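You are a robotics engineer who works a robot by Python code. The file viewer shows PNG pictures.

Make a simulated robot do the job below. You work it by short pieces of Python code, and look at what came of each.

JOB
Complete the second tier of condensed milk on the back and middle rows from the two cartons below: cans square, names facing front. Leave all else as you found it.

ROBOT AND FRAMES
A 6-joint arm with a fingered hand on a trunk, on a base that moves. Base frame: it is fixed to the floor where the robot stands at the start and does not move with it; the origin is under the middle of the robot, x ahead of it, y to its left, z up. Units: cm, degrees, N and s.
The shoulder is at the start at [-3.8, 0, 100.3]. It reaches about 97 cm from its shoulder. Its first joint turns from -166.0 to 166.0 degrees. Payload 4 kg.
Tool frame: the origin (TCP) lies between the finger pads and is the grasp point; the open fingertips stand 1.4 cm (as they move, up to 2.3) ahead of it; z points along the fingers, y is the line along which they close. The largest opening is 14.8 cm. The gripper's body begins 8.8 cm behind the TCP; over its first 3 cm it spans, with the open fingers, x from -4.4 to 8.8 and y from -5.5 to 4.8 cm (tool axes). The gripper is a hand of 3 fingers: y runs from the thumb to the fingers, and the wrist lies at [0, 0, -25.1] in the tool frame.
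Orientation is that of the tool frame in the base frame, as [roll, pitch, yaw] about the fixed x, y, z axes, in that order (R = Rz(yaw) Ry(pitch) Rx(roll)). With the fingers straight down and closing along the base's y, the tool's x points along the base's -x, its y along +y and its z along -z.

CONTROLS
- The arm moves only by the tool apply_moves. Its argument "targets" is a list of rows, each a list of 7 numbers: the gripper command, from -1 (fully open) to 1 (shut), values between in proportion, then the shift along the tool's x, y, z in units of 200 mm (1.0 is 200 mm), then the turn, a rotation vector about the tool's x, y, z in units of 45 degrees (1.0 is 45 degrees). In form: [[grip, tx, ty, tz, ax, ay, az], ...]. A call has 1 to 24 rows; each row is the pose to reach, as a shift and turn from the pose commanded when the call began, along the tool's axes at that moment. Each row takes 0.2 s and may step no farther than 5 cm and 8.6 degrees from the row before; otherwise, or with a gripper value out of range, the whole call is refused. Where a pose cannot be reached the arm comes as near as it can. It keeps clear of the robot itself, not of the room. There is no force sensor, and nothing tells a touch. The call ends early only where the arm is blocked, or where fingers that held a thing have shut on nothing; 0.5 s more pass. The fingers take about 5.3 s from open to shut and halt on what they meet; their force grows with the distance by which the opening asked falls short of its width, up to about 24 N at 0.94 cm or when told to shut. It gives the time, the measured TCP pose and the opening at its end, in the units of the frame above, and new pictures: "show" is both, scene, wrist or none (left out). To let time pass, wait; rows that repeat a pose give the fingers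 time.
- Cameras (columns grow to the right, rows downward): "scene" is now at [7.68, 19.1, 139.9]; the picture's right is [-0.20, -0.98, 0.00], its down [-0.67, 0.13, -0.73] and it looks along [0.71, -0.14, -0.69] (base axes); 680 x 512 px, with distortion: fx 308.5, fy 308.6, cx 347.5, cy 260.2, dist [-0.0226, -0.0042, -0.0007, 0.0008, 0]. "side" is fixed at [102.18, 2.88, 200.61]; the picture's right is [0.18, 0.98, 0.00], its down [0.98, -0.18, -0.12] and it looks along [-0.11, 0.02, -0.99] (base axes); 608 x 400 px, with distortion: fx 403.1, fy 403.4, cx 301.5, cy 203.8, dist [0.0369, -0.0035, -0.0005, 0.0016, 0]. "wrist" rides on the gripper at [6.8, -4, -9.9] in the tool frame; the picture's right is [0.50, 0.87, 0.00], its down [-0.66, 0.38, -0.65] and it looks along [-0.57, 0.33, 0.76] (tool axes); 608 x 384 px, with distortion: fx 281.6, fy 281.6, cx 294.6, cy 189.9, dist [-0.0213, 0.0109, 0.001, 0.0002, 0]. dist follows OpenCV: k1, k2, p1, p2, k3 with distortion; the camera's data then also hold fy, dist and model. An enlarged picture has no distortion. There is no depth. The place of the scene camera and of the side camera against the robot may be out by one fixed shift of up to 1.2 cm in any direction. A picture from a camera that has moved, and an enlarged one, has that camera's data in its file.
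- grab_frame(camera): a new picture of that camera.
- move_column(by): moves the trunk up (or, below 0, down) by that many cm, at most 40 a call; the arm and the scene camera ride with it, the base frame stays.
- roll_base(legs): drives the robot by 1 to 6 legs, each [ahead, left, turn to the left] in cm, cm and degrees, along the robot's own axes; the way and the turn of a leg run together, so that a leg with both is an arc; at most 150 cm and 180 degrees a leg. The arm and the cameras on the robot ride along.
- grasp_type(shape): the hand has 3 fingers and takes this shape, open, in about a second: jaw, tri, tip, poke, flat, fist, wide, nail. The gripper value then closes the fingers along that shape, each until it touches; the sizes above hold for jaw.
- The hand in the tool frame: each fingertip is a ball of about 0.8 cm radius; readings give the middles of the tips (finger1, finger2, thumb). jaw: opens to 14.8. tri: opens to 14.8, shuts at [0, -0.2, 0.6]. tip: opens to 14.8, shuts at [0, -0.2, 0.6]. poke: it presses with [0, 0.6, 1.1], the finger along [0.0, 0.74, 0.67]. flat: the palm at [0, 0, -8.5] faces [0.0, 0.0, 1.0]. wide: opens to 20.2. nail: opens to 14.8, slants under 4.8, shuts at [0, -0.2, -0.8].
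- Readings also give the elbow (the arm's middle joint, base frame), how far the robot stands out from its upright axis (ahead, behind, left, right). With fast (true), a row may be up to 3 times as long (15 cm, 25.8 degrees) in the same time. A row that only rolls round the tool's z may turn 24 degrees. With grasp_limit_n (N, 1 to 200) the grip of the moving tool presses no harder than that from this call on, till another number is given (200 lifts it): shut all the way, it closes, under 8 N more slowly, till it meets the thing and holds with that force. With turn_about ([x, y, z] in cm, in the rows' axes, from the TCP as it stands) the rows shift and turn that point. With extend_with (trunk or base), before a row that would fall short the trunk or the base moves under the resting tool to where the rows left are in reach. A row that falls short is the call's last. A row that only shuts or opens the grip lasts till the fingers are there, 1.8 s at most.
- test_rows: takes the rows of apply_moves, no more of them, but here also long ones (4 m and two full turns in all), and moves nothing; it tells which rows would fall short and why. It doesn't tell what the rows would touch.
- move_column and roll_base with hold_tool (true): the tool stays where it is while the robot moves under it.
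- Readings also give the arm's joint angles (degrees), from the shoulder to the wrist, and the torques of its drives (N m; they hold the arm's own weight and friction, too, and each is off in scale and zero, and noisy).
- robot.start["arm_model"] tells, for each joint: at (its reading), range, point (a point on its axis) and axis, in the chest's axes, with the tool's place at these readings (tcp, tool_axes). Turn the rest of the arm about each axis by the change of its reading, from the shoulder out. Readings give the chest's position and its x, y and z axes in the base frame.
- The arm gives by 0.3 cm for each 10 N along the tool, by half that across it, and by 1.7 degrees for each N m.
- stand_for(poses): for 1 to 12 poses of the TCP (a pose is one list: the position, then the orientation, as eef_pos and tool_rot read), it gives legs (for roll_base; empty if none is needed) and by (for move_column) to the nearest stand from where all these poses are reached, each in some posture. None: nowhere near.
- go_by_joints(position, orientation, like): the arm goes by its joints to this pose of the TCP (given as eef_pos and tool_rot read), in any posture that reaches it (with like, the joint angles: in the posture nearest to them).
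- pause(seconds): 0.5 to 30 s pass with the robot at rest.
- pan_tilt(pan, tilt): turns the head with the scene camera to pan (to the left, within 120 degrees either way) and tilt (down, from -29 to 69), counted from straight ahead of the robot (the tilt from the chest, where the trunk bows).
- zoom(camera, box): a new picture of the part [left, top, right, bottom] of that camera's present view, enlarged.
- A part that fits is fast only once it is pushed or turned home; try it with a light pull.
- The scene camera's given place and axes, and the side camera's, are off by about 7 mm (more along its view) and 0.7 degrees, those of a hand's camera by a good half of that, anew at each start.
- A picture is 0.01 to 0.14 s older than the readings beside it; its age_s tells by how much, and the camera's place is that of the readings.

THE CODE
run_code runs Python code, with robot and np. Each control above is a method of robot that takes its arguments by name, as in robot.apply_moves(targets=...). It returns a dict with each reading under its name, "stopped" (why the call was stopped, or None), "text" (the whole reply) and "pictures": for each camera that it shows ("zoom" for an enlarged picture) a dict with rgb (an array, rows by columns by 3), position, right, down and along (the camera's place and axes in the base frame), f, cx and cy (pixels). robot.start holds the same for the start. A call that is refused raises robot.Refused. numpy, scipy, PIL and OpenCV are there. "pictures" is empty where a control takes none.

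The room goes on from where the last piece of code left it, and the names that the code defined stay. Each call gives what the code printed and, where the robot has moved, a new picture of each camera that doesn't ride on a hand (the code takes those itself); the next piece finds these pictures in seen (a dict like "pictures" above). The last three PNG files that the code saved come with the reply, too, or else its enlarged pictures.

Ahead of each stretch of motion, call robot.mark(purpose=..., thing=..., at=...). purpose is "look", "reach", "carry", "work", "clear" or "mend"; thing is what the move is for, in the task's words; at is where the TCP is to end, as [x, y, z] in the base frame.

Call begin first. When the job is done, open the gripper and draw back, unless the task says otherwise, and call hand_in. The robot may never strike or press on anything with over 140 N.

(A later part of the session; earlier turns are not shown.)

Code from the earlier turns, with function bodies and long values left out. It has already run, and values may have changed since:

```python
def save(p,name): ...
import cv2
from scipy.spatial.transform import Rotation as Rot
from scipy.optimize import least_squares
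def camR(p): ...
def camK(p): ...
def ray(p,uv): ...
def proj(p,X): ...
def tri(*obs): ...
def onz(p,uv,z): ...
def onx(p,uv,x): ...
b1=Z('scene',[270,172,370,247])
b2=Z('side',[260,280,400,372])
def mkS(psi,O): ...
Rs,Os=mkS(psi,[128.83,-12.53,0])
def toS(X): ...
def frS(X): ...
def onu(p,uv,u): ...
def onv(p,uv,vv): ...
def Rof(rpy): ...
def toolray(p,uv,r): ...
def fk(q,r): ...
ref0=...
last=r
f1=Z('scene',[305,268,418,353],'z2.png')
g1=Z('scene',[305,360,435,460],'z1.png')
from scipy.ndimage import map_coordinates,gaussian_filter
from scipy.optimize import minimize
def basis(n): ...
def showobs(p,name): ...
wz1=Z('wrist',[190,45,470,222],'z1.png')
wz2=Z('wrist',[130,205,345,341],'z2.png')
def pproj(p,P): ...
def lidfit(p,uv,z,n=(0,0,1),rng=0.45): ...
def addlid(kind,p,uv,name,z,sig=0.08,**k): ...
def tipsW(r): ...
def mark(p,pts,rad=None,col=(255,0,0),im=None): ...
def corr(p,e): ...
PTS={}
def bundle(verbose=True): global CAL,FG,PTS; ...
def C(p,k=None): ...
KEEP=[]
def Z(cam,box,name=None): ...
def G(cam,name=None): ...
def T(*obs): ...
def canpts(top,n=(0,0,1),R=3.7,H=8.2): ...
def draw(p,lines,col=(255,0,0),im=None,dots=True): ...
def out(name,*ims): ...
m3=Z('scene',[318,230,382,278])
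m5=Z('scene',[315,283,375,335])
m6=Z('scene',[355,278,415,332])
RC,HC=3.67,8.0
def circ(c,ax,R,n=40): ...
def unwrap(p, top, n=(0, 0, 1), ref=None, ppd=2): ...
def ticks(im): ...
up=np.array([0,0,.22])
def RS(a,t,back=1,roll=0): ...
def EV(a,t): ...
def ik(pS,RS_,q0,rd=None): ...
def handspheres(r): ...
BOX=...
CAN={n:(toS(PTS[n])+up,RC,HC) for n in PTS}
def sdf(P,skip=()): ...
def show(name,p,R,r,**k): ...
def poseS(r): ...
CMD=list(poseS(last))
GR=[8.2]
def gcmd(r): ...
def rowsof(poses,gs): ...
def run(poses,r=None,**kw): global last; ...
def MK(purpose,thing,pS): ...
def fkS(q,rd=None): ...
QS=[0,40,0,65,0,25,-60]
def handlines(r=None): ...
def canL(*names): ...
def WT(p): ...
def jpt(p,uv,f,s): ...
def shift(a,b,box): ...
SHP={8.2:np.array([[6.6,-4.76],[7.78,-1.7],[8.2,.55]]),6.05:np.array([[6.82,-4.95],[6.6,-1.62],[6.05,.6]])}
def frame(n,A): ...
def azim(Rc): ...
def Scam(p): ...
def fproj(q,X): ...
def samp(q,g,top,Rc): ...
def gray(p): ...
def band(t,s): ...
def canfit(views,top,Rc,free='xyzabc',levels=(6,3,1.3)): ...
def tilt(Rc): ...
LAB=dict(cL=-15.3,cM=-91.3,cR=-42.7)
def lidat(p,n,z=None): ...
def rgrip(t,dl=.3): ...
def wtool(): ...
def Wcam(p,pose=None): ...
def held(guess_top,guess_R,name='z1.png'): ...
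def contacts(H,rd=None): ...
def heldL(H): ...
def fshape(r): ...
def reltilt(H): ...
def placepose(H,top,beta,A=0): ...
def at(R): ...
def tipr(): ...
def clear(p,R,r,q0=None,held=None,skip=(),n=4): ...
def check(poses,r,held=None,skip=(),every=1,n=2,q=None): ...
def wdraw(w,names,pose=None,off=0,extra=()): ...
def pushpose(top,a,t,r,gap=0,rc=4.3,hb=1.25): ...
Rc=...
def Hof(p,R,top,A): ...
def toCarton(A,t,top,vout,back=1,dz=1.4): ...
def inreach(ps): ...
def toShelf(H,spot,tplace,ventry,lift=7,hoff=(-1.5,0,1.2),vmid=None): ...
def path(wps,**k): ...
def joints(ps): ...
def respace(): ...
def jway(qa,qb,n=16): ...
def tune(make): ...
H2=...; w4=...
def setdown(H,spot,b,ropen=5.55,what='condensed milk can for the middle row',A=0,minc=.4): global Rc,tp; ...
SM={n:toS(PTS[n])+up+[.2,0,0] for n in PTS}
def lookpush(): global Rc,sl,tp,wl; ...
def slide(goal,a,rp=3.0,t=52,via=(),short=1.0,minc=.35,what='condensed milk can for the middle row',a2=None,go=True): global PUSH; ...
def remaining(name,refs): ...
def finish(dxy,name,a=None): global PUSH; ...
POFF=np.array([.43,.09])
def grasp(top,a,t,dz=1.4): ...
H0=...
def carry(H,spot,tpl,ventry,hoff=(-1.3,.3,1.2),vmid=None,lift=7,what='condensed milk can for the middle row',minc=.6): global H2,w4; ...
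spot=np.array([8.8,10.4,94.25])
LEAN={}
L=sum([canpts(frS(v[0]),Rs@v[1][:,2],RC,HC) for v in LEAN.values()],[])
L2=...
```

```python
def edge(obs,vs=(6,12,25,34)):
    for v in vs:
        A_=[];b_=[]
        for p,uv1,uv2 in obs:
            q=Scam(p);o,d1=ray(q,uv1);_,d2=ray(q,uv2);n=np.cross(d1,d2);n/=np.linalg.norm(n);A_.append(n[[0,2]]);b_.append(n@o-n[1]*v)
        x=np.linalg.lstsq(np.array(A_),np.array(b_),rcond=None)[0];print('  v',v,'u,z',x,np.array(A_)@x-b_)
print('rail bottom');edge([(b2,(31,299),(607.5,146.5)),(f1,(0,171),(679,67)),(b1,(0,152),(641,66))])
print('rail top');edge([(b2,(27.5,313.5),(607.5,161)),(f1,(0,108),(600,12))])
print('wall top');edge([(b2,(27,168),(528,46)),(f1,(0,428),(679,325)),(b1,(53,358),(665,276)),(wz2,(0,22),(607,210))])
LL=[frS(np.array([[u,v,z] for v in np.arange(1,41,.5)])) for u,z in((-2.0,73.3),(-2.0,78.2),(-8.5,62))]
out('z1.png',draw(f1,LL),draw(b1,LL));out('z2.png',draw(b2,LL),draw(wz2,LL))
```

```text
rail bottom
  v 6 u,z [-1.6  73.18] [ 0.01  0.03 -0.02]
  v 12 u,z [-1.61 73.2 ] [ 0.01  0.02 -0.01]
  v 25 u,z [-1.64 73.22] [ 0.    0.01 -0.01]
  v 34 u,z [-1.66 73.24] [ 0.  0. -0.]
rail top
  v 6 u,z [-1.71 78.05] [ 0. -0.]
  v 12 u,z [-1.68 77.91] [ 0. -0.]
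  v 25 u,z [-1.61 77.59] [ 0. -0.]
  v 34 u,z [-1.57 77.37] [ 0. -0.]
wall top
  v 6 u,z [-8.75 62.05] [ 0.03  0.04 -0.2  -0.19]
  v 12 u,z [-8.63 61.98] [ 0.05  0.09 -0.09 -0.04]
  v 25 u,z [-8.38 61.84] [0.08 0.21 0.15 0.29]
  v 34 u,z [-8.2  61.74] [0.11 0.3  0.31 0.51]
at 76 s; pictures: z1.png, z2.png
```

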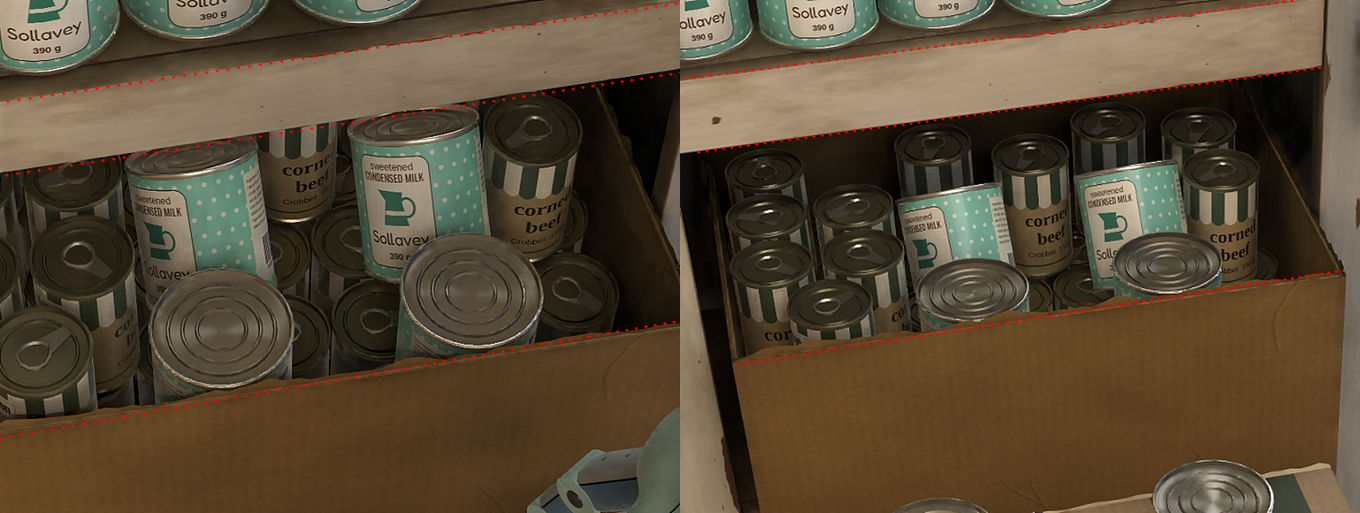

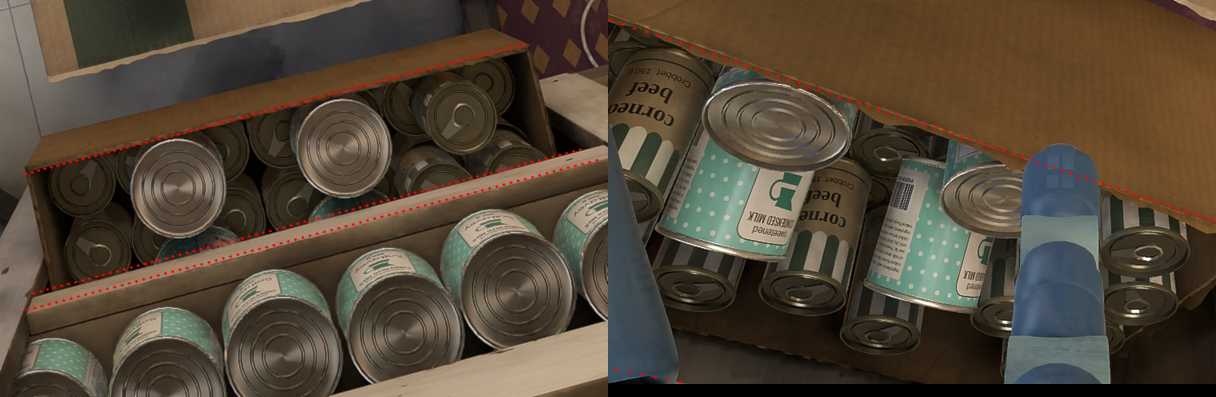

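```python
OB=np.array([.35,.1,0.])
SHP[4.7]=np.array([[6.45,-4.78],[5.55,-1.7],[4.72,.55]]);SHP[6.05]=np.array([[6.82,-4.95],[6.6,-1.62],[6.07,.6]])
for n in('bL','bR'): CAN[n]=(toS(PTS[n])+up+OB,RC,HC)
for n,p in dict(cbR=[5.3,5.5],cbL1=[1.3,31.2],cbL2=[6.5,31.1],cbL0=[-4.4,34.1],cbM=[9.8,18.2],cbB1=[12.5,12],cbB2=[13.2,24.6]).items(): CAN[n]=(np.r_[p,62.7]+OB,2.65,8.7)
TILTED={n:(v[0]+OB,v[1][:,2]) for n,v in LEAN.items()}
BOX['fasciaL']=[-1.62+OB[0],.4+OB[0],-5,46,73.2,78.3]
def setwall(u): BOX['cartF']=[u-.45,u,1,40.8,35,62.05]
setwall(CAN['bR'][0][0]-RC)
def sdf(P,skip=(),only=None):
    D={}
    for n,b in BOX.items():
        if n in skip or (only and n not in only): continue
        b=np.array(b,float).reshape(3,2);q=np.abs(P-b.mean(1))-(b[:,1]-b[:,0])/2;D[n]=np.linalg.norm(np.maximum(q,0),axis=1)+np.minimum(q.max(1),0)
    for n,(c,ax,R_,H_) in {**{k:(v[0],np.array([0,0,1.]),v[1],v[2]) for k,v in CAN.items()},**{k:(v[0],v[1],RC,HC) for k,v in TILTED.items()}}.items():
        if n in skip or (only and n not in only): continue
        d=P-c;hh=d@ax;q=np.stack([np.linalg.norm(d-hh[:,None]*ax,axis=1)-R_,np.abs(hh+H_/2)-H_/2],1);D[n]=np.linalg.norm(np.maximum(q,0),axis=1)+np.minimum(q.max(1),0)
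    return D
def topgrasp(top,t,c=.55,zb=-.6,r=4.78,a=0):
    h,e,z=EV(a,t);return np.array(top)+c*h+[0,0,zb-r*e[2]]-.55*z
def cansurf(H):
    n=H[1][:,2];return np.vstack([circ(H[0]-h*n,n,RC,33)[:-1] for h in np.linspace(0,8,21)]+[circ(H[0]-8*n,n,rr,17) for rr in(1.2,2.5)])
def optpath(p0,R0_,H,init,only,r=4.3,want=None,wrot=7.):
    S,rad,lab=handspheres(r);Cs=cansurf(H);N=len(init);cen=H[0]-4*H[1][:,2];c0=p0+R0_@cen
    want=want or {}
    def poses(x):
        x=np.vstack([x.reshape(-1,6),init[-1]]);Rr=Rot.from_rotvec(x[:,3:]/wrot).as_matrix()@R0_
        return [(c0+x[i,:3]-Rr[i]@cen,Rr[i]) for i in range(N)],x
    def res(x):
        ps,X=poses(x);X=np.vstack([np.zeros(6),X]);o=[(np.diff(X,axis=0)*.12).ravel(),(np.diff(X,2,axis=0)*.25).ravel()]
        P=np.vstack([np.vstack([S,Cs])@R.T+p for p,R in ps]);D=sdf(P,only=only);k=np.arange(1,N+1)
        for n,d in D.items():
            d=d.reshape(N,-1);wh,wc=want.get(n,(.6,.5))
            wh=wh(k) if callable(wh) else wh;wc=wc(k) if callable(wc) else wc
            for dd,w in((d[:,:len(S)]-rad,wh),(d[:,len(S):],wc)):
                v=np.maximum(0,np.reshape(w,(-1,1))-dd);o.append(6*((v**4).sum(1)+1e-12)**.25)
        return np.concatenate(o)
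    m=least_squares(res,np.array(init[:-1]).ravel(),max_nfev=30);ps,X=poses(m.x);X[:,3:]=np.degrees(X[:,3:]/wrot);return ps,X,m.cost
tB=13.5;Rg=RS(0,tB);pg=topgrasp(CAN['bR'][0],tB);show('grasp',pg,Rg,4.78,q0=QS,n=8)
LAB['bR']=158.7;LAB['bL']=-169
Hb=Hof(pg,Rg,CAN['bR'][0],LAB['bR'])
key=np.array([[0,0,0,0,0,0],[.1,0,3,-28,0,0],[0,0,5.2,-28,-12,0],[-2.5,0,7,-20,-20,0],[-8,0,8,-5,-12,0]],float);key[:,3:]=np.radians(key[:,3:])*7
init=np.stack([np.interp(np.linspace(0,4,13)[1:],np.arange(5),key[:,i]) for i in range(6)],1)
import time;t0_=time.time()
want=dict(cartF=(lambda k:np.minimum(.15*k,.5),lambda k:np.minimum(.06+.04*k+.15*np.maximum(0,k-5),.8)),lR=(.1,lambda k:np.minimum(-.22+.1*np.maximum(0,k-4),.3)),cartfill=(.5,lambda k:.2*np.minimum(k,2)),fasciaL=(lambda k:np.minimum(.3+.15*k,.8),.8))
ex,X,cost=optpath(pg,Rg,Hb,init,('cartF','fasciaL','lR','bL','cbR','cartfill'),want=want);print(X,cost,time.time()-t0_)
check(ex,4.3,held=Hb,skip=('bR',),n=4,q=[0,55,0,75,0,34,-60])
```

```text
grasp [-3.78 12.08 60.82] [  3.  60.   0.  69.   3.  27. -66.] 0.0 [(-0.21, 'f1', 'lR'), (-0.09, 'f0', 'cartF'), (-0.09, 'f2', 'cartF'), (0.03, 'f0', 'bR'), (0.03, 'f2', 'bR'), (0.61, 'body', 'fasciaL'), (0.73, 'f1', 'bR'), (2.49, 'f1', 'fasciaL')]
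[[  0.13  -0.02   0.98 -10.26  -1.08  -2.11]
 [  0.22  -0.11   2.02 -20.59  -3.11  -4.97]
 [  0.27  -0.3    3.2  -31.03  -6.77  -9.23]
 [  0.24  -0.58   4.49 -41.54 -13.29 -14.86]
 [ -0.1   -0.83   5.82 -51.66 -23.   -20.62]
 [ -0.82  -0.79   7.35 -58.46 -32.76 -26.54]
 [ -1.81  -0.51   8.89 -60.45 -33.13 -32.44]
 [ -3.05  -0.19  10.01 -56.44 -29.77 -35.71]
 [ -4.41   0.    10.5  -47.32 -25.66 -34.08]
 [ -5.7    0.05  10.22 -34.72 -21.43 -26.77]
 [ -6.89   0.04   9.3  -20.23 -16.88 -14.71]
 [ -8.     0.     8.    -5.   -12.     0.  ]] 2.5014798542494403 7.197020769119263
0 [-3.69 12.54 61.76] [36. 18.] [ -2.  59.   0.  71. -25.  27. -37.] 0.0 [(0.1, 'can', 'cartF'), (0.3, 'f0', 'cartF'), (0.38, 'can', 'cartfill'), (0.49, 'can', 'lR')]
1 [-3.67 12.93 62.69] [53. 27.] [ -6.  59.   0.  71. -47.  33. -14.] 0.0 [(-0.13, 'can', 'lR'), (0.15, 'can', 'cartF'), (0.47, 'f0', 'cartF'), (0.59, 'body', 'fasciaL')]
2 [-3.71 13.19 63.66] [61. 38.] [-10.  61.   0.  70. -62.  43.   4.] 0.0 [(0.02, 'can', 'lR'), (0.28, 'can', 'cartF'), (0.63, 'f0', 'cartF'), (0.75, 'f1', 'fasciaL')]
3 [-3.9  13.34 64.65] [64. 50.] [-14.  65.   0.  68. -74.  54.  20.] 0.0 [(0.27, 'can', 'cartF'), (0.5, 'f0', 'cartF'), (0.51, 'can', 'lR'), (0.78, 'f0', 'bL')]
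4 [-4.45 13.47 65.59] [65. 65.] [-17.  70.   0.  65. -84.  67.  34.] 0.0 [(0.38, 'can', 'cartF'), (0.5, 'f0', 'cartF'), (0.6, 'f0', 'bL'), (0.8, 'f1', 'fasciaL')]
5 [-5.34 13.75 66.75] [66. 76.] [-19.  75.   0.  62. -89.  78.  44.] 0.0 [(0.48, 'can', 'cartF'), (0.5, 'f0', 'cartF'), (0.6, 'f0', 'bL'), (0.8, 'f1', 'fasciaL')]
6 [-6.17 14.07 68.23] [70. 78.] [-20.  75.   0.  59. -86.  83.  44.] 0.0 [(0.59, 'can', 'cartF'), (1.08, 'f0', 'bL'), (1.19, 'f1', 'fasciaL'), (1.22, 'f0', 'cartF')]
7 [-7.3  14.26 69.58] [73. 73.] [-20.  70.   0.  64. -81.  80.  45.] 0.0 [(0.99, 'can', 'cartF'), (2.12, 'f1', 'fasciaL'), (2.43, 'f0', 'cartF'), (2.65, 'f0', 'bL')]
8 [-8.68 14.16 70.44] [70. 63.] [-19.  60.   0.  77. -79.  69.  48.] 0.0 [(1.11, 'can', 'cartF'), (3.38, 'f1', 'fasciaL'), (3.76, 'f0', 'cartF'), (4.57, 'can', 'fasciaL')]
9 [-10.11  13.74  70.56] [60. 51.] [-16.  50.   0.  92. -83.  52.  49.] 0.0 [(1.01, 'can', 'cartF'), (4.45, 'f0', 'cartF'), (4.52, 'f1', 'fasciaL'), (5.96, 'can', 'fasciaL')]
10 [-11.37  13.09  69.96] [42. 37.] [ -9.  42.   0. 104. -95.  30.  49.] 0.0 [(0.79, 'can', 'cartF'), (5.47, 'f0', 'cartF'), (5.49, 'f1', 'fasciaL'), (6.52, 'can', 'cartR')]
11 [-12.37  12.32  68.83] [11. 26.] [   1.   39.    0.  107. -123.    4.   60.] 0.0 [(0.52, 'can', 'cartF'), (6.22, 'f1', 'fasciaL'), (6.81, 'f0', 'cartF'), (6.85, 'can', 'cartR')]
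at 76 s; pictures: none, as the robot has not moved
```

```python
def greedy(p0,R0_,H,only,want,lifts,r=4.3,x0=None,wr=(1,1,2),pull=None):
    S,rad,lab=handspheres(r);Cs=cansurf(H);cen=H[0]-4*H[1][:,2];c0=p0+R0_@cen;lab=np.array(lab);groups=[lab==l for l in('f0','f1','f2','body','cam')]
    x=np.zeros(5) if x0 is None else np.array(x0,float);out_=[]
    for k,z in enumerate(lifts,1):
        def pose(x):
            R=Rot.from_rotvec(np.radians(x[2:]*10)).as_matrix()@R0_;return c0+[x[0],x[1],z]-R@cen,R
        def con(x):
            p,R=pose(x);D=sdf(np.vstack([S,Cs])@R.T+p,only=only);o=[]
            for n,d in D.items():
                wh,wc=want.get(n,(.6,.5));wh=wh(z) if callable(wh) else wh;wc=wc(z) if callable(wc) else wc
                dh=d[:len(S)]-rad;o+=[dh[g].min()-wh for g in groups]+[d[len(S):].min()-wc]
            return np.array(o)
        xp=x.copy();pu=pull(z) if pull else 0
        f=lambda x:np.sum((x-xp)**2)*1.0+.25*np.sum(np.array(wr)*x[2:]**2)+.3*(x[0]-pu)**2+.3*x[1]**2+300*np.sum(np.minimum(con(x),0)**2)
        m=min((minimize(f,xp+d,method='Nelder-Mead',options=dict(maxfev=700,initial_simplex=xp+d+np.vstack([np.zeros(5),np.eye(5)*.3]))) for d in(np.zeros(5),np.array([0,0,-.8,0,0]),np.array([-.3,0,0,-.6,0]))),key=lambda m:m.fun)
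        x=m.x;out_.append(pose(x));print(z,x*[1,1,10,10,10],round(con(x).min(),2))
    return out_
want=dict(cartF=(lambda z:min(.2*z,.5),lambda z:min(.06+.05*z+.2*max(0,z-5),.9)),lR=(lambda z:min(.2*z-.1,.3),lambda z:min(-.2+.1*max(0,z-3),.3)),cartfill=(.5,lambda z:min(.25*z,.4)),fasciaL=(lambda z:min(.35+.1*z,.8),.8))
ex=greedy(pg,Rg,Hb,('cartF','fasciaL','lR','bL','cbR','cartfill'),want,[.6,1.2,1.8,2.4,3,3.6,4.2,5,6,7,8,9,9.5],pull=lambda z:-max(0,z-5)*1.8)
```

```text
0.6 [ 0.07 -0.    0.   -0.    0.03] -0.0
1.2 [ 0.13  0.    0.04 -0.61  0.03] -0.0
1.8 [ 0.24 -0.01 -0.44 -2.75  0.04] -0.01
2.4 [  0.27  -0.02 -17.2   -4.15  -0.98] -0.02
3 [  0.34  -0.5  -24.96  -7.14  -4.22] -0.01
3.6 [  0.34  -0.78 -30.45  -9.22  -6.34] -0.01
4.2 [  0.39  -0.59 -35.16 -13.87  -9.41] -0.01
5 [  0.65  -0.45 -45.41 -12.81 -11.14] -0.01
6 [  0.45  -0.35 -52.64 -12.41 -11.7 ] -0.01
7 [  0.37  -0.27 -58.9  -11.91 -10.92] -0.01
8 [ -0.06  -0.12 -62.87  -7.22  -4.03] -0.01
9 [ -1.27  -0.09 -63.6   -8.56   3.17] -0.01
9.5 [ -1.95  -0.4  -56.97 -15.55   3.16] -0.01
at 76 s; pictures: none, as the robot has not moved
```

```python
from scipy.ndimage import distance_transform_edt,label as cclabel
def cspace(p0,R0_,H,leanname,r=4.3,FX=np.arange(0,-68,-4.),FY=np.arange(0,-49,-3.),FZ=np.arange(-30,31,10.),DU=np.arange(-9,1.51,.15),DZ=np.arange(0,11.1,.3),others=()):
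    S,rad,lab=handspheres(r);n=H[1][:,2];Cs=np.vstack([circ(H[0]-h*n,n,RC,41)[:-1] for h in np.linspace(0,8,17)]);cen=H[0]-4*n;c0=p0+R0_@cen
    w=BOX['cartF'];f=BOX['fasciaL'];U,Zz=np.meshgrid(DU,DZ,indexing='ij');Tt=np.stack([U,0*U,Zz],-1).reshape(-1,3)
    def box2(P,b): 
        q=np.abs(P[...,[0,2]]-[(b[0]+b[1])/2,(b[4]+b[5])/2])-[(b[1]-b[0])/2,(b[5]-b[4])/2];return np.sqrt((np.maximum(q,0)**2).sum(-1))+np.minimum(q.max(-1),0)
    wp=np.array([[u,z] for u in w[:2] for z in np.arange(w[5],53,-.4)])
    out_=np.zeros((len(FX),len(FY),len(FZ),len(Tt),3),np.float32);lc,la=TILTED[leanname]
    from scipy.spatial import ConvexHull
    for i,fx in enumerate(FX):
      for j,fy in enumerate(FY):
        for k,fz in enumerate(FZ):
            R=Rot.from_euler('xyz',[fx,fy,fz],degrees=True).as_matrix()@R0_;Ps=(S-cen)@R.T+c0;Pc=(Cs-cen)@R.T+c0
            eq=ConvexHull(Pc[:,[0,2]]).equations;a_=(wp@eq[:,:2].T+eq[:,2]).astype(np.float32);b_=(Tt[:,[0,2]]@eq[:,:2].T).astype(np.float32)
            dc=(a_[None,::3]-b_[:,None]).max(2).min(1);ok=dc>-.05;dh=np.full(len(Tt),-1.);dl=np.full(len(Tt),-1.)
            PP=(Ps[None]+Tt[ok,None]).astype(np.float32);dh[ok]=np.minimum((box2(PP,w)-rad).min(1)+.25,(box2(PP,f)-rad).min(1));ok&=dh>0
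            sel=Pc[(Pc[:,0]>c0[0]+1)&(Pc[:,2]<c0[2]+2)];d=(sel[None]+Tt[ok,None]-lc).astype(np.float32);hh=d@la;q1=np.sqrt(np.maximum((d*d).sum(-1)-hh*hh,0))-RC;q2=np.abs(hh+4)-4
            if ok.any(): dl[ok]=np.maximum(q1,q2).min(1)
            out_[i,j,k]=np.stack([dc,dh,dl],1)
    return out_.reshape(len(FX),len(FY),len(FZ),len(DU),len(DZ),3),(FX,FY,FZ,DU,DZ)
t0_=time.time();CS,GRID=cspace(pg,Rg,Hb,'lR',FZ=np.array([-20,-10,0,10,20.]),DU=np.arange(-9,1.21,.15),DZ=np.arange(0,10.6,.35));print(time.time()-t0_)
FX,FY,FZ,DU,DZ=GRID
for hc,lc_ in((.5,-.25),(.3,-.25),(.5,-.6)):
  free=(CS[...,0]>np.minimum(.05+.04*DZ,.3))&(CS[...,1]>hc)&(CS[...,2]>lc_)
  for m in range(0,len(FX)):
    lb,_=cclabel(free[:m+1],np.ones((3,)*5));s_=set(lb[0,0,2,:,4][lb[0,0,2,:,4]>0]);g_=set(lb[...,0,:].ravel())
    if s_&g_: print(hc,lc_,'least lean',FX[m]);break
```

```text
13.151282787322998
at 76 s; pictures: none, as the robot has not moved
```

```python
print(DU[58:],CS[0,0,2,58:,4])
for hc,lc_ in ((.5,-.25),(.3,-.3),(.5,-.6),(.5,-1.0)):
  free=(CS[...,0]>np.minimum(.0+.04*DZ,.3))&(CS[...,1]>hc)&(CS[...,2]>lc_)
  for m in range(0,len(FX)):
    lb,_=cclabel(free[:m+1],np.ones((3,)*5));s_=set(lb[0,0,2,58:,:5].ravel())-{0};g_=set(lb[...,0,-8:].ravel())
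    if s_&g_: print(hc,lc_,'least lean',FX[m]);break
  else: print(hc,lc_,'none',s_)
```

```text
[-0.3  -0.15  0.    0.15  0.3   0.45  0.6   0.75  0.9   1.05  1.2 ] [[-0.3  -1.   -1.  ]
 [-0.15 -1.   -1.  ]
 [ 0.    0.35  0.03]
 [ 0.15  0.23 -0.05]
 [ 0.3   0.12 -0.13]
 [ 0.45  0.02 -0.21]
 [ 0.6  -0.12 -1.  ]
 [ 0.75 -0.27 -1.  ]
 [ 0.9  -0.42 -1.  ]
 [ 1.05 -0.57 -1.  ]
 [ 1.2  -0.72 -1.  ]]
0.5 -0.25 none set()
0.3 -0.3 least lean -28.0
0.5 -0.6 none set()
0.5 -1.0 none set()
at 76 s; pictures: none, as the robot has not moved
```

```python
import heapq,itertools
from scipy.sparse import coo_matrix
from scipy.sparse.csgraph import dijkstra
def search(CS,GRID):
    FX,FY,FZ,DU,DZ=GRID
    free=(CS[...,0]>np.minimum(-.01+.04*DZ,.3))&(CS[...,1]>np.minimum(.1+.1*DZ,.35))&(CS[...,2]>-.3)
    pen=1+20*np.maximum(0,.6-CS[...,0])**2+30*np.maximum(0,.9-CS[...,1])**2+20*np.maximum(0,.1-CS[...,2])**2
    idx=-np.ones(free.shape,np.int64);idx[free]=np.arange(free.sum());co=np.argwhere(free);pv=pen[free];sc=np.array([.4,.3,1.2,.15,.35]);I=[];J=[];W=[]
    for d in itertools.product((-1,0,1),repeat=5):
        d=np.array(d)
        if not d.any() or d[4]<0 or (d[2] and np.abs(d).sum()>2): continue
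        c2=co+d;ok=((c2>=0)&(c2<free.shape)).all(1);j=idx[tuple(c2[ok].T)];i=np.nonzero(ok)[0][j>=0];j=j[j>=0];I.append(i.astype(np.int32));J.append(j.astype(np.int32));W.append((np.linalg.norm(d*sc)*(pv[i]+pv[j])/2).astype(np.float32))
    Gm=coo_matrix((np.concatenate(W),(np.concatenate(I),np.concatenate(J))),shape=(len(co),)*2).tocsr()
    s=idx[0,0,int(np.argmin(abs(FZ))),int(np.argmin(abs(DU))),1];ds,pr=dijkstra(Gm,indices=s,return_predecessors=True)
    g=np.nonzero(co[:,3]==10)[0];g=g[np.argmin(ds[g]+.05*np.hypot(FX[co[g,0]],FY[co[g,1]]))];P=[]
    while g>=0: P.append([G_[c] for G_,c in zip(GRID,co[g])]);g=pr[g]
    return np.array(P[::-1])
t0_=time.time();PB=search(CS,GRID);print(time.time()-t0_);print(PB[::2])
```

```text
2.486586570739746
[[-64.  -48.   20.    1.2   9.8]
 [-64.  -48.   20.    0.9   9.8]
 [-64.  -48.   20.    0.6   9.8]
 [-64.  -48.   20.    0.3   9.8]
 [-64.  -48.   20.    0.    9.8]
 [-64.  -48.   20.   -0.3   9.8]
 [-64.  -48.   20.   -0.6   9.8]
 [-64.  -48.   20.   -0.9   9.8]
 [-64.  -48.   20.   -1.2   9.8]
 [-64.  -48.   20.   -1.5   9.8]
 [-64.  -48.   20.   -1.8   9.8]
 [-64.  -48.   20.   -2.1   9.8]
 [-64.  -48.   20.   -2.4   9.8]
 [-64.  -48.   20.   -2.7   9.8]
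 [-64.  -48.   20.   -3.    9.8]
 [-64.  -48.   20.   -3.3   9.8]
 [-64.  -48.   20.   -3.6   9.8]
 [-64.  -48.   20.   -3.9   9.8]
 [-64.  -48.   20.   -4.2   9.8]
 [-64.  -48.   20.   -4.5   9.8]
 [-64.  -48.   20.   -4.8   9.8]
 [-64.  -48.   20.   -5.1   9.8]
 [-64.  -48.   20.   -5.4   9.8]
 [-64.  -48.   20.   -5.7   9.8]
 [-64.  -48.   20.   -6.    9.8]
 [-64.  -48.   20.   -6.3   9.8]
 [-64.  -48.   20.   -6.6   9.8]
 [-64.  -48.   20.   -6.9   9.8]
 [-64.  -48.   20.   -7.2   9.8]
 [-64.  -48.   20.   -7.5   9.8]]
at 76 s; pictures: none, as the robot has not moved
```

```python
def search(CS,GRID,hmin=.3):
    FX,FY,FZ,DU,DZ=GRID
    free=(CS[...,0]>np.minimum(-.06+.04*DZ,.3))&(CS[...,1]>np.minimum(.1*DZ,hmin))&(CS[...,2]>-.3)
    pen=1+20*np.maximum(0,.6-CS[...,0])**2+30*np.maximum(0,.9-CS[...,1])**2+20*np.maximum(0,.1-CS[...,2])**2
    idx=-np.ones(free.shape,np.int64);idx[free]=np.arange(free.sum());co=np.argwhere(free);pv=pen[free];sc=np.array([.4,.3,1.2,.15,.35]);I=[];J=[];W=[]
    for d in itertools.product((-1,0,1),repeat=5):
        d=np.array(d)
        if not d.any() or d[4]<0 or (d[2] and np.abs(d).sum()>3): continue
        c2=co+d;ok=((c2>=0)&(c2<free.shape)).all(1);j=idx[tuple(c2[ok].T)];i=np.nonzero(ok)[0][j>=0];j=j[j>=0];I.append(i.astype(np.int32));J.append(j.astype(np.int32));W.append((np.linalg.norm(d*sc)*(pv[i]+pv[j])/2).astype(np.float32))
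    Gm=coo_matrix((np.concatenate(W),(np.concatenate(I),np.concatenate(J))),shape=(len(co),)*2).tocsr()
    col=idx[0,0,int(np.argmin(abs(FZ))),int(np.argmin(abs(DU)))];s=col[col>=0][0];ds,pr=dijkstra(Gm,indices=s,return_predecessors=True)
    g=np.nonzero(co[:,3]==10)[0];g=g[np.argmin(ds[g]+.05*np.hypot(FX[co[g,0]],FY[co[g,1]]))];P=[];print(ds[g])
    while g>=0: P.append([G_[c] for G_,c in zip(GRID,co[g])]+list(CS[tuple(co[g])]));g=pr[g]
    return np.array(P[::-1])
PB=search(CS,GRID);print(PB[:30]);print(PB[30::4])
```

```text
68.04329942166805
[[  0.     0.     0.     0.     0.     0.     0.32   0.02]
 [  0.     0.     0.     0.15   0.     0.15   0.46  -0.1 ]
 [  0.    -3.     0.     0.3    0.35   0.12   0.48  -0.22]
 [  0.    -3.     0.     0.45   0.7    0.29   0.79  -0.24]
 [ -4.    -3.     0.     0.45   1.05   0.31   0.7   -0.26]
 [ -8.    -3.     0.     0.45   1.05   0.31   0.64  -0.26]
 [-12.    -6.   -10.     0.45   1.05   0.27   0.61  -0.27]
 [-16.    -6.   -10.     0.3    1.4    0.17   0.8   -0.24]
 [-20.    -6.   -10.     0.3    1.75   0.22   0.63  -0.18]
 [-24.    -9.   -10.     0.45   2.1    0.32   0.94  -0.3 ]
 [-28.    -9.   -10.     0.3    2.45   0.22   0.87  -0.19]
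 [-32.    -9.   -10.     0.3    2.8    0.26   0.66  -0.11]
 [-36.   -12.   -10.     0.45   3.15   0.4    0.82  -0.17]
 [-40.   -12.   -10.     0.45   3.5    0.44   0.8   -0.01]
 [-44.   -15.   -10.     0.6    3.85   0.61   1.11  -0.01]
 [-44.   -18.   -10.     0.6    4.2    0.64   1.17   0.05]
 [-44.   -21.   -10.     0.6    4.55   0.7    1.09   0.18]
 [-44.   -24.   -10.     0.6    4.55   0.7    1.1    0.12]
 [-44.   -27.   -10.     0.45   4.9    0.64   0.97   0.37]
 [-44.   -30.   -10.     0.45   4.9    0.63   0.92   0.34]
 [-44.   -33.   -10.     0.45   4.9    0.61   0.86   0.31]
 [-44.   -36.   -10.     0.3    5.25   0.6    0.79   0.58]
 [-40.   -39.   -10.     0.3    5.6    0.73   0.84   0.61]
 [-40.   -39.   -10.     0.15   5.95   0.79   0.87   0.93]
 [-40.   -39.   -10.     0.     6.3    0.84   0.95   1.24]
 [-40.   -39.   -10.    -0.15   6.65   0.9    1.     1.56]
 [-40.   -39.   -10.    -0.3    6.65   0.77   1.03   1.68]
 [-40.   -39.   -10.    -0.45   6.65   0.64   0.96   1.8 ]
 [-40.   -39.   -10.    -0.6    7.     0.69   1.22   2.12]
 [-40.   -39.   -10.    -0.75   7.35   0.75   1.26   2.44]]
[[-40.   -39.   -10.    -0.9    7.35   0.62   1.4    2.56]
 [-28.   -33.   -10.    -1.5    8.75   0.65   1.32   3.73]
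 [-16.   -24.   -10.    -2.1    9.8    0.67   1.13   4.82]
 [-16.   -21.   -10.    -2.7    9.8    0.56   1.49   5.32]
 [-16.   -21.   -10.    -3.3    9.8    0.55   2.08   5.82]
 [-16.   -21.   -10.    -3.9    9.8    0.59   2.68   6.32]
 [-16.   -21.   -10.    -4.5    9.8    0.68   3.27   6.82]
 [-16.   -21.   -10.    -5.1    9.8    0.81   3.86   7.32]
 [-16.   -21.   -10.    -5.7    9.8    0.97   4.45   7.82]
 [-16.   -21.   -10.    -6.3    9.8    1.16   5.05   8.32]
 [-16.   -21.   -10.    -6.9    9.8    1.37   5.64   8.82]
 [-16.   -21.   -10.    -7.5    9.8    1.61   6.24   9.32]]
at 76 s; pictures: none, as the robot has not moved
```

```python
EXK=np.array([[0,-2.5,0,.35,.7],[-8,-4,-3,.38,1.25],[-18,-6.5,-7,.38,1.85],[-28,-9,-10,.4,2.55],[-37,-12,-10,.47,3.3],[-44,-17,-10,.58,4.1],[-44,-25,-10,.55,4.7],[-43,-34,-10,.42,5.2],[-39,-38,-10,.05,6.2],[-36,-37,-10,-.7,7.6],[-27,-31,-10,-1.6,9.2],[-17,-23,-10,-3.2,10.2],[-10,-16,-12,-7.5,10.5]])
def expath(p0,R0_,H,K=EXK,sg=1,dv=0):
    cen=H[0]-4*H[1][:,2];c0=p0+R0_@cen;w=[]
    for fx,fy,fz,du,dz in K:
        R=Rot.from_euler('xyz',[fx*sg,fy,fz*sg],degrees=True).as_matrix()@R0_;w.append((c0+[du,dv*min(1,dz/3),dz]-R@cen,R,.6 if dz<5.5 else (1.2 if dz<10 else 2.2)))
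    return w
ps=path(expath(pg,Rg,Hb),wmax=5,start=(pg,Rg),smooth=1.5);print(len(ps))
check(ps,4.3,held=Hb,skip=('bR',),n=4,q=[0,55,0,75,0,34,-60])
def sidepose(top,t,c,zs,r=5.0):
    h,e,z=EV(0,t);return np.array(top)+c*h+[0,0,zs+r*e[2]/2]-.55*z,RS(0,t)
top=CAN['bR'][0]
for t_,c,zs,r_ in ((30,-6,3,5.1),(27,-1.5,1.8,5.1),(24,.3,1.0,5.1),(20,.4,0,5.1),(17,.45,-.8,4.8),(15,.5,-1.6,4.8),(13.5,.55,-2.25,4.8)):
    show('in',*sidepose(top,t_,c,zs,r_),r_,q0=QS,n=5)
```

```text
26
0 [-3.7  12.08 61.06] [ 0. 14.] [  3.  59.   0.  70.   3.  25. -66.] 0.0 [(0.09, 'can', 'cartF'), (0.09, 'can', 'lR'), (0.18, 'can', 'cartfill'), (0.21, 'f0', 'cartF')]
1 [-3.57 12.11 61.51] [ 3. 16.] [  3.  58.   0.  72.   1.  23. -64.] 0.0 [(0.24, 'can', 'lR'), (0.25, 'can', 'cartF'), (0.45, 'f1', 'lR'), (0.45, 'f2', 'cartF')]
2 [-3.56 12.29 61.83] [17. 17.] [  1.  57.   0.  73. -12.  22. -50.] 0.0 [(0.27, 'can', 'cartF'), (0.34, 'can', 'lR'), (0.55, 'f0', 'cartF'), (0.63, 'f2', 'cartF')]
3 [-3.57 12.5  62.1 ] [30. 20.] [ -1.  57.   0.  74. -27.  23. -33.] 0.0 [(0.01, 'can', 'lR'), (0.27, 'can', 'cartF'), (0.6, 'f0', 'cartF'), (0.73, 'can', 'cartfill')]
4 [-3.58 12.7  62.31] [40. 23.] [ -3.  57.   0.  74. -39.  26. -20.] 0.0 [(-0.2, 'can', 'lR'), (0.26, 'can', 'cartF'), (0.68, 'f0', 'cartF'), (0.77, 'can', 'cartfill')]
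5 [-3.59 12.9  62.53] [48. 26.] [ -5.  58.   0.  73. -48.  30.  -9.] 0.0 [(-0.32, 'can', 'lR'), (0.26, 'can', 'cartF'), (0.7, 'f0', 'cartF'), (0.85, 'can', 'cartfill')]
6 [-3.58 13.09 62.74] [54. 30.] [ -7.  59.   0.  71. -54.  34.  -2.] 0.0 [(-0.25, 'can', 'lR'), (0.27, 'can', 'cartF'), (0.76, 'f0', 'cartF'), (0.83, 'body', 'fasciaL')]
7 [-3.55 13.28 62.97] [59. 34.] [ -9.  61.   0.  69. -58.  40.   2.] 0.0 [(-0.09, 'can', 'lR'), (0.29, 'can', 'cartF'), (0.79, 'body', 'fasciaL'), (0.82, 'f0', 'cartF')]
8 [-3.53 13.48 63.21] [63. 38.] [-11.  63.   0.  67. -61.  45.   6.] 0.0 [(0.05, 'can', 'lR'), (0.36, 'can', 'cartF'), (0.7, 'f0', 'cartF'), (0.71, 'f0', 'bL')]
9 [-3.5  13.67 63.47] [65. 43.] [-12.  65.   0.  65. -64.  50.   9.] 0.0 [(-0.14, 'can', 'lR'), (0.29, 'f0', 'bL'), (0.43, 'can', 'cartF'), (0.63, 'f0', 'cartF')]
10 [-3.48 13.84 63.76] [67. 47.] [-14.  66.   0.  63. -68.  55.  12.] 0.0 [(-0.11, 'can', 'lR'), (-0.05, 'f0', 'bL'), (0.52, 'can', 'cartF'), (0.68, 'f0', 'cartF')]
11 [-3.48 13.99 64.08] [67. 52.] [-15.  68.   0.  61. -71.  59.  16.] 0.0 [(-0.28, 'f0', 'bL'), (-0.03, 'can', 'lR'), (0.58, 'can', 'cartF'), (0.84, 'f0', 'cartF')]
12 [-3.61 14.06 64.41] [65. 55.] [-16.  68.   0.  64. -76.  60.  23.] 0.0 [(-0.32, 'f0', 'bL'), (0.11, 'can', 'lR'), (0.6, 'can', 'cartF'), (0.87, 'f0', 'cartF')]
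13 [-3.81 14.09 64.72] [63. 58.] [-16.  68.   0.  67. -81.  60.  31.] 0.0 [(-0.32, 'f0', 'bL'), (0.22, 'can', 'lR'), (0.63, 'can', 'cartF'), (0.81, 'f0', 'cartF')]
14 [-4.04 14.1  64.96] [60. 60.] [-16.  67.   0.  70. -86.  61.  40.] 0.0 [(-0.29, 'f0', 'bL'), (0.34, 'can', 'lR'), (0.63, 'can', 'cartF'), (0.71, 'f0', 'cartF')]
15 [-4.36 14.08 65.38] [57. 63.] [-17.  66.   0.  74. -92.  61.  48.] 0.0 [(-0.1, 'f0', 'bL'), (0.5, 'f1', 'fasciaL'), (0.59, 'can', 'lR'), (0.61, 'can', 'cartF')]
16 [-4.86 14.   66.24] [54. 63.] [-16.  63.   0.  80. -97.  59.  56.] 0.0 [(0.61, 'can', 'cartF'), (0.74, 'f0', 'cartF'), (0.77, 'f0', 'bL'), (0.84, 'f1', 'fasciaL')]
17 [-5.39 13.92 67.23] [52. 61.] [-16.  60.   0.  84. -99.  57.  59.] 0.0 [(0.73, 'can', 'cartF'), (0.99, 'f1', 'fasciaL'), (1.57, 'f0', 'cartF'), (2.03, 'f0', 'bL')]
18 [-5.85 13.79 68.15] [49. 58.] [ -15.   56.    0.   89. -101.   53.   60.] 0.0 [(0.73, 'can', 'cartF'), (1.03, 'f1', 'fasciaL'), (2.43, 'f0', 'cartF'), (2.85, 'can', 'lR')]
19 [-6.23 13.62 68.99] [46. 54.] [ -14.   53.    0.   93. -102.   48.   59.] 0.0 [(0.58, 'can', 'cartF'), (1.12, 'f1', 'fasciaL'), (3.12, 'can', 'fasciaL'), (3.24, 'f0', 'cartF')]
20 [-6.67 13.44 69.7 ] [44. 50.] [ -12.   49.    0.   96. -103.   42.   59.] 0.0 [(0.38, 'can', 'cartF'), (1.25, 'f1', 'fasciaL'), (3.12, 'can', 'fasciaL'), (3.38, 'f1', 'boardL')]
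21 [-7.19 13.25 70.2 ] [41. 46.] [ -10.   46.    0.   98. -103.   36.   57.] 0.0 [(0.37, 'can', 'cartF'), (1.56, 'f1', 'fasciaL'), (3.41, 'can', 'fasciaL'), (3.58, 'f1', 'boardL')]
22 [-7.78 13.07 70.67] [37. 42.] [  -9.   43.    0.  100. -102.   30.   55.] 0.0 [(0.71, 'can', 'cartF'), (1.98, 'f1', 'fasciaL'), (3.83, 'can', 'fasciaL'), (3.88, 'f1', 'boardL')]
23 [-9.24 12.88 70.98] [35. 37.] [  -7.   41.    0.  103. -100.   25.   52.] 0.0 [(1.25, 'can', 'cartF'), (3.32, 'f1', 'fasciaL'), (5.03, 'can', 'fasciaL'), (5.07, 'f1', 'boardL')]
24 [-11.04  12.71  71.18] [32. 33.] [ -5.  38.   0. 106. -97.  20.  49.] 0.0 [(1.99, 'can', 'cartF'), (5.03, 'f1', 'fasciaL'), (6.67, 'f1', 'boardL'), (6.71, 'can', 'fasciaL')]
25 [-11.95  12.63  71.28] [31. 31.] [ -4.  37.   0. 107. -95.  18.  47.] 0.0 [(2.42, 'can', 'cartF'), (5.9, 'f1', 'fasciaL'), (7.18, 'can', 'cartR'), (7.47, 'f0', 'cartF')]
in [-10.47  12.08  66.75] [  4.  43.   0. 105. -18.  -9. -46.] 0.0 [(4.21, 'f0', 'cartF'), (4.21, 'f2', 'cartF'), (4.46, 'f1', 'fasciaL'), (5.58, 'f0', 'bR'), (5.58, 'f2', 'bR')]
in [-5.95 12.08 65.44] [   3.   48.    0.   92.   52.    3. -115.] 0.0 [(0.13, 'f1', 'fasciaL'), (0.91, 'f0', 'cartF'), (0.91, 'f2', 'cartF'), (1.97, 'f0', 'bR'), (1.97, 'f2', 'bR')]
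in [-4.12 12.08 64.54] [  3.  51.   0.  84.  13.  10. -76.] 0.0 [(-0.32, 'f1', 'fasciaL'), (0.74, 'f0', 'bR'), (0.74, 'f2', 'bR'), (1.06, 'f0', 'cartF'), (1.06, 'f2', 'cartF')]
in [-3.99 12.08 63.39] [  3.  54.   0.  79.   7.  16. -69.] 0.0 [(0.37, 'f0', 'bR'), (0.37, 'f1', 'fasciaL'), (0.37, 'f2', 'bR'), (0.6, 'f0', 'cartF'), (0.6, 'f2', 'cartF')]
in [-3.91 12.08 62.42] [  3.  56.   0.  75.   4.  21. -67.] 0.0 [(0.08, 'f0', 'bR'), (0.08, 'f2', 'bR'), (0.42, 'f0', 'cartF'), (0.42, 'f2', 'cartF'), (0.9, 'f1', 'fasciaL')]
in [-3.84 12.08 61.55] [  3.  58.   0.  72.   4.  24. -66.] 0.0 [(0.06, 'f0', 'cartF'), (0.06, 'f2', 'cartF'), (0.07, 'f0', 'bR'), (0.07, 'f2', 'bR'), (0.31, 'f1', 'lR')]
in [-3.78 12.08 60.84] [  3.  60.   0.  69.   3.  27. -66.] 0.0 [(-0.21, 'f1', 'lR'), (-0.08, 'f0', 'cartF'), (-0.08, 'f2', 'cartF'), (0.05, 'f0', 'bR'), (0.05, 'f2', 'bR')]
at 76 s; pictures: none, as the robot has not moved
```

```python
def sidepose(top,t,c,zs,r=5.0,lean=0):
    h,e,z=EV(0,t);return np.array(top)+c*h+[0,0,zs+r*e[2]/2]-.55*z,Rot.from_euler('x',-lean,degrees=True).as_matrix()@RS(0,t)
a0,t0=at(CMD[1]);h=EV(a0,t0)[0]
hv=sidepose(top,20,-3.2,2.2,5.1,lean=3)
wp=[(CMD[0]-4*h+[0,0,.3],CMD[1],2.5),(np.array([-4,13,93.5]),RS(14,38),4.2),(np.array([-11,13,85.]),RS(18,25),4.2),(np.array([-11.5,12.5,71.]),sidepose(top,17,0,0,lean=8)[1],4.0),hv+(2.0,)]
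ps=path(wp);rs=np.clip(GR[0]+0.28*(np.arange(len(ps))-2),GR[0],5.1)
wv=check(ps,rs,skip=('N5',))
if wv>.6 and inreach(ps):
    MK('reach','condensed milk can in the corned beef carton',pg)
    run(ps,rs)
    wh=G('wrist');out('z1.png',cv2.resize(wdraw(wh,['bR','bL','cbR'],extra=canpts(*TILTED['lR'],RC,HC)+[np.array([[BOX['cartF'][0],v,62.05] for v in np.arange(3,22,.3)])]),None,fx=2,fy=2,interpolation=cv2.INTER_CUBIC))
    s7=Z('scene',[340,165,440,250],'z2.png');x=lidat(s7,SM['M5']+[0,0,8])[0];print('N5',x-SM['M5'],lidat(s7,SM['M4'])[0]-SM['M4']);SM['N5']=x
```

```text
0 [ 8.06 10.05 93.74] [10. 48.] [  2.  34.   0.  74. -23.  14. -33.] 0.0 [(2.83, 'f2', 'N6'), (3.61, 'f1', 'N6')]
1 [ 5.77 10.48 93.87] [10. 48.] [  2.  30.   0.  81. -28.  12. -26.] 0.0 [(4.21, 'f2', 'postR'), (4.58, 'f1', 'N6')]
2 [ 2.39 11.3  93.81] [11. 45.] [  1.  26.   0.  87. -32.  13. -22.] 0.0 [(5.0, 'f2', 'F5'), (5.01, 'f0', 'F4')]
3 [-1.49 12.31 93.54] [13. 41.] [ -1.  22.   0.  93. -31.  17. -20.] 0.0 [(4.97, 'f0', 'F4'), (5.63, 'f2', 'F5')]
4 [-4.88 12.93 92.11] [14. 36.] [ -1.  20.   0.  97. -29.  19. -20.] 0.0 [(5.6, 'f0', 'F4'), (6.99, 'f1', 'F5')]
5 [-7.57 13.   89.16] [16. 31.] [ -1.  20.   0. 100. -26.  20. -21.] 0.0 [(5.46, 'f1', 'F5'), (6.04, 'f1', 'F4')]
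6 [-9.97 12.99 85.94] [17. 27.] [ -1.  21.   0. 102. -23.  21. -23.] 0.0 [(5.74, 'f1', 'F5'), (6.38, 'f1', 'F4')]
7 [-11.04  12.9   82.33] [19. 24.] [ -1.  24.   0. 103. -22.  20. -26.] 0.0 [(6.37, 'f1', 'F5'), (6.84, 'f1', 'fasciaL')]
8 [-11.23  12.77  78.45] [20. 22.] [ -1.  29.   0. 102. -24.  19. -30.] 0.0 [(4.63, 'f1', 'fasciaL'), (5.97, 'f1', 'boardL')]
9 [-11.36  12.63  74.58] [22. 20.] [ -0.  34.   0. 100. -25.  18. -33.] 0.0 [(4.2, 'f1', 'fasciaL'), (5.62, 'f1', 'boardL')]
10 [-11.19  12.49  71.25] [23. 19.] [ -0.  38.   0.  98. -26.  16. -36.] 0.0 [(3.94, 'f1', 'fasciaL'), (5.48, 'f1', 'boardL')]
11 [-10.26  12.37  69.3 ] [19. 19.] [  0.  41.   0.  96. -23.  15. -40.] 0.0 [(3.07, 'f1', 'fasciaL'), (4.67, 'f1', 'boardL')]
12 [-9.12 12.24 67.71] [14. 19.] [  1.  44.   0.  94. -18.  13. -46.] 0.0 [(2.16, 'f1', 'fasciaL'), (3.98, 'f1', 'boardL')]
13 [-8.1  12.13 66.3 ] [10. 20.] [  2.  46.   0.  91. -11.  12. -52.] 0.0 [(1.28, 'f1', 'fasciaL'), (2.44, 'f0', 'cartF')]
14 [-7.59 12.08 65.59] [ 8. 20.] [  2.  47.   0.  90.  -8.  11. -56.] 0.0 [(0.99, 'f1', 'fasciaL'), (1.59, 'f0', 'cartF')]
t 79.6 at [-7.62 12.1  65.31] err [-0.04  0.02 -0.28] [-0.16  0.31 -0.07] w 8.52 tips r [5.05 5.07 5.05] z [0.61 0.65 0.62] q [2.0, 47.6, 0.0, 89.6, -9.3, 12.0, -54.0] chest [53.58, -2.07, 101.0]
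N5 [-0.03  0.16  8.  ] [-0.   -0.01 -0.  ]
at 80 s; pictures: scene, side, z1.png, z2.png
```

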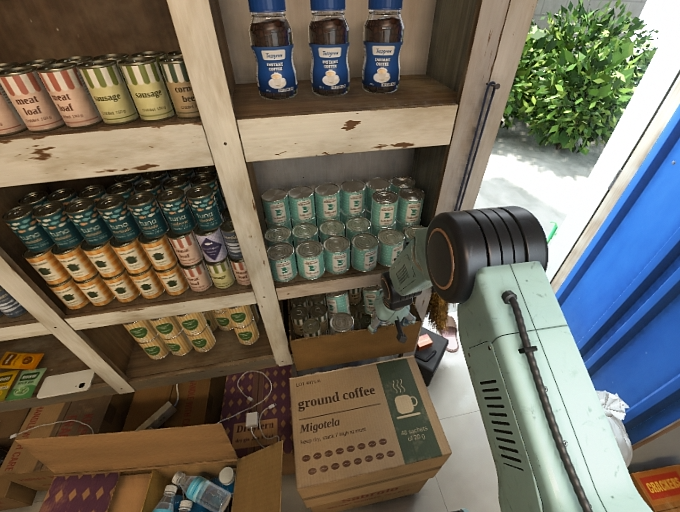

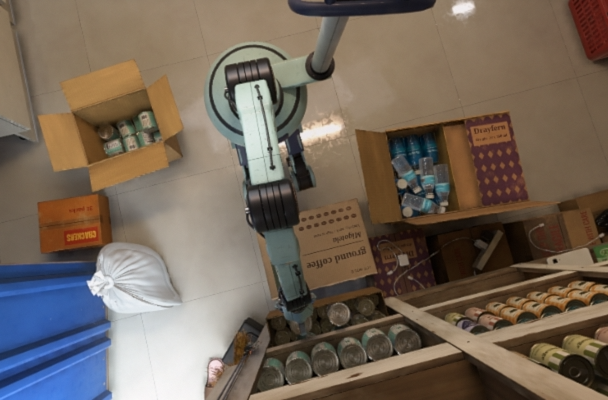

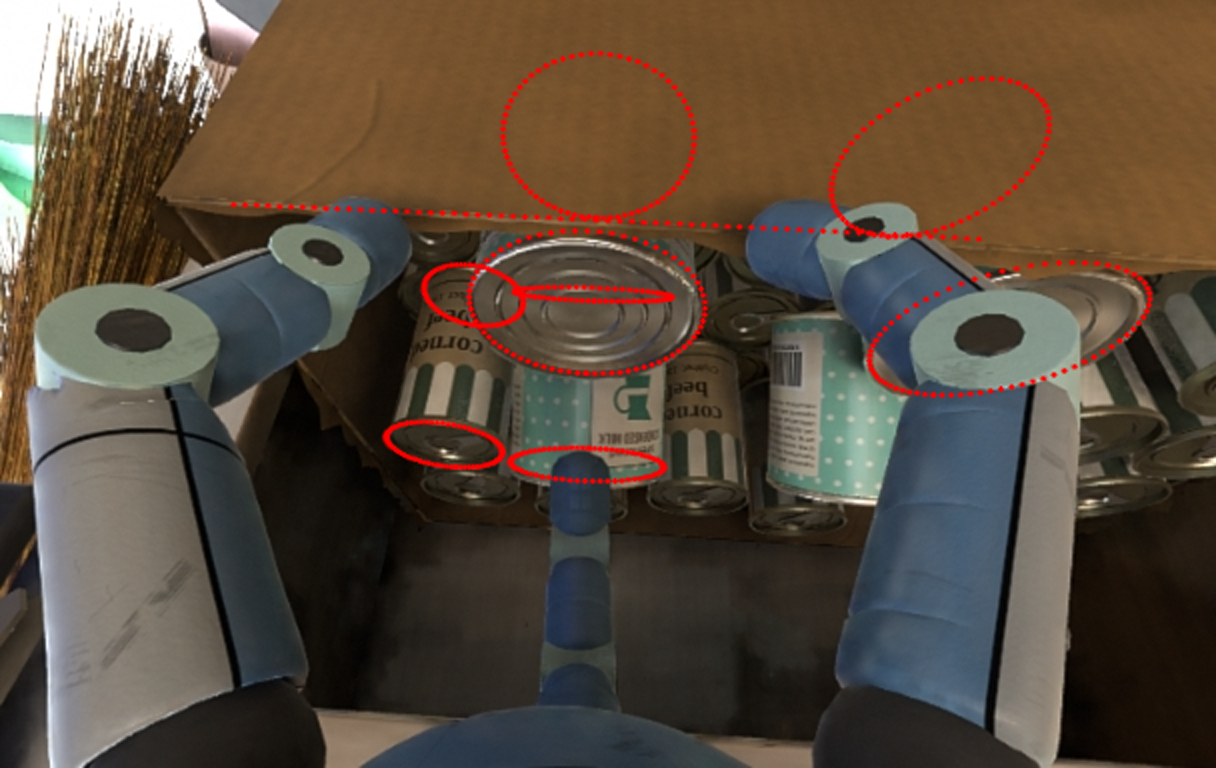

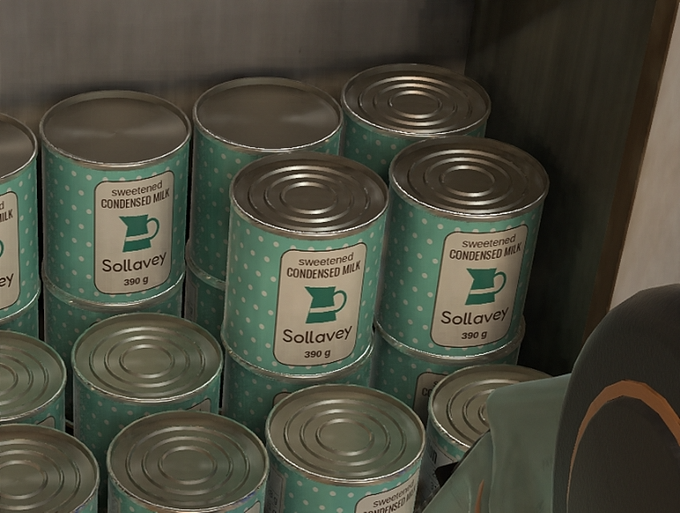

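```python
def ringfit(q,X0,n=(0,0,1),rng=.4):
    g=q['rgb'].astype(float).mean(2);a,b,n=basis(n);ppc=q['f']/((X0-q['position'])@q['along']);s=max(0.6,0.025*ppc)
    E=np.abs(gaussian_filter(g,s)-gaussian_filter(g,2*s));E=gaussian_filter(np.sqrt(E),max(0.7,0.04*ppc))
    th=np.linspace(0,2*np.pi,120,endpoint=False);Cc=np.cos(th)[:,None]*a+np.sin(th)[:,None]*b
    rr=np.array([1.29,1.97,2.64,0.9,1.63,2.3]);wt=np.array([1,1,1,-1,-1,-1.]);P=(rr[:,None,None]*Cc[None]).reshape(-1,3)
    def sc(d):
        u,v=fproj(q,P*(1+d[2]/3)+X0+d[0]*a+d[1]*b);return -map_coordinates(E,[v,u],order=1,mode='nearest').reshape(6,-1).mean(1)@wt
    gs=np.arange(-rng,rng+.01,0.08);best=min(((sc((x,y,z)),x,y,z) for x in gs for y in gs for z in(-.2,-.1,0)))
    m=minimize(sc,best[1:],method='Nelder-Mead',options=dict(xatol=.002,initial_simplex=np.array(best[1:])+np.vstack([np.zeros(3),np.eye(3)*.04])))
    return X0+m.x[0]*a+m.x[1]*b,1+m.x[2]/3
for p,n in ((wz1,'cR'),(wz1,'cL'),(wz1,'cM'),(g1,'cM'),(g1,'cL'),(f1,'bR'),(b2,'bR'),(m3,'F3')): print(n,ringfit(Scam(p),toS(PTS[n]))[1])
wz=Z('wrist',[215,100,375,205]);q=Wcam(wz);X,s=ringfit(q,CAN['bR'][0]-up);print(X+up-CAN['bR'][0],s,'ray',(X-q['position']))
t5,R5,nc=canfit([Wcam(wh)],TILTED['lR'][0],LEAN['lR'][1],'xyz',levels=(3,1.3));print(t5-TILTED['lR'][0],nc)
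sh=Z('scene',[345,285,435,355]);out('z1.png',wz['rgb'],mark(C(sh),tipsW(last),.8,im=draw(sh,[canpts(frS(SM[n]),R=RC)[0] for n in('bL','bR')])))
```

```text
cR 1.0100420924680356
cL 1.0105941745877995
cM 1.0100298836745982
cM 1.0080770395894658
cL 1.009825046706002
bR 1.0115618364957264
bR 1.0071630685921074
F3 1.010811407278685
[ 0.27 -0.11  0.  ] 1.025186907781944 ray [ 14.71  -0.62 -10.77]
[ 0.01 -0.06  0.23] [0.43]
at 80 s; pictures: z1.png
```

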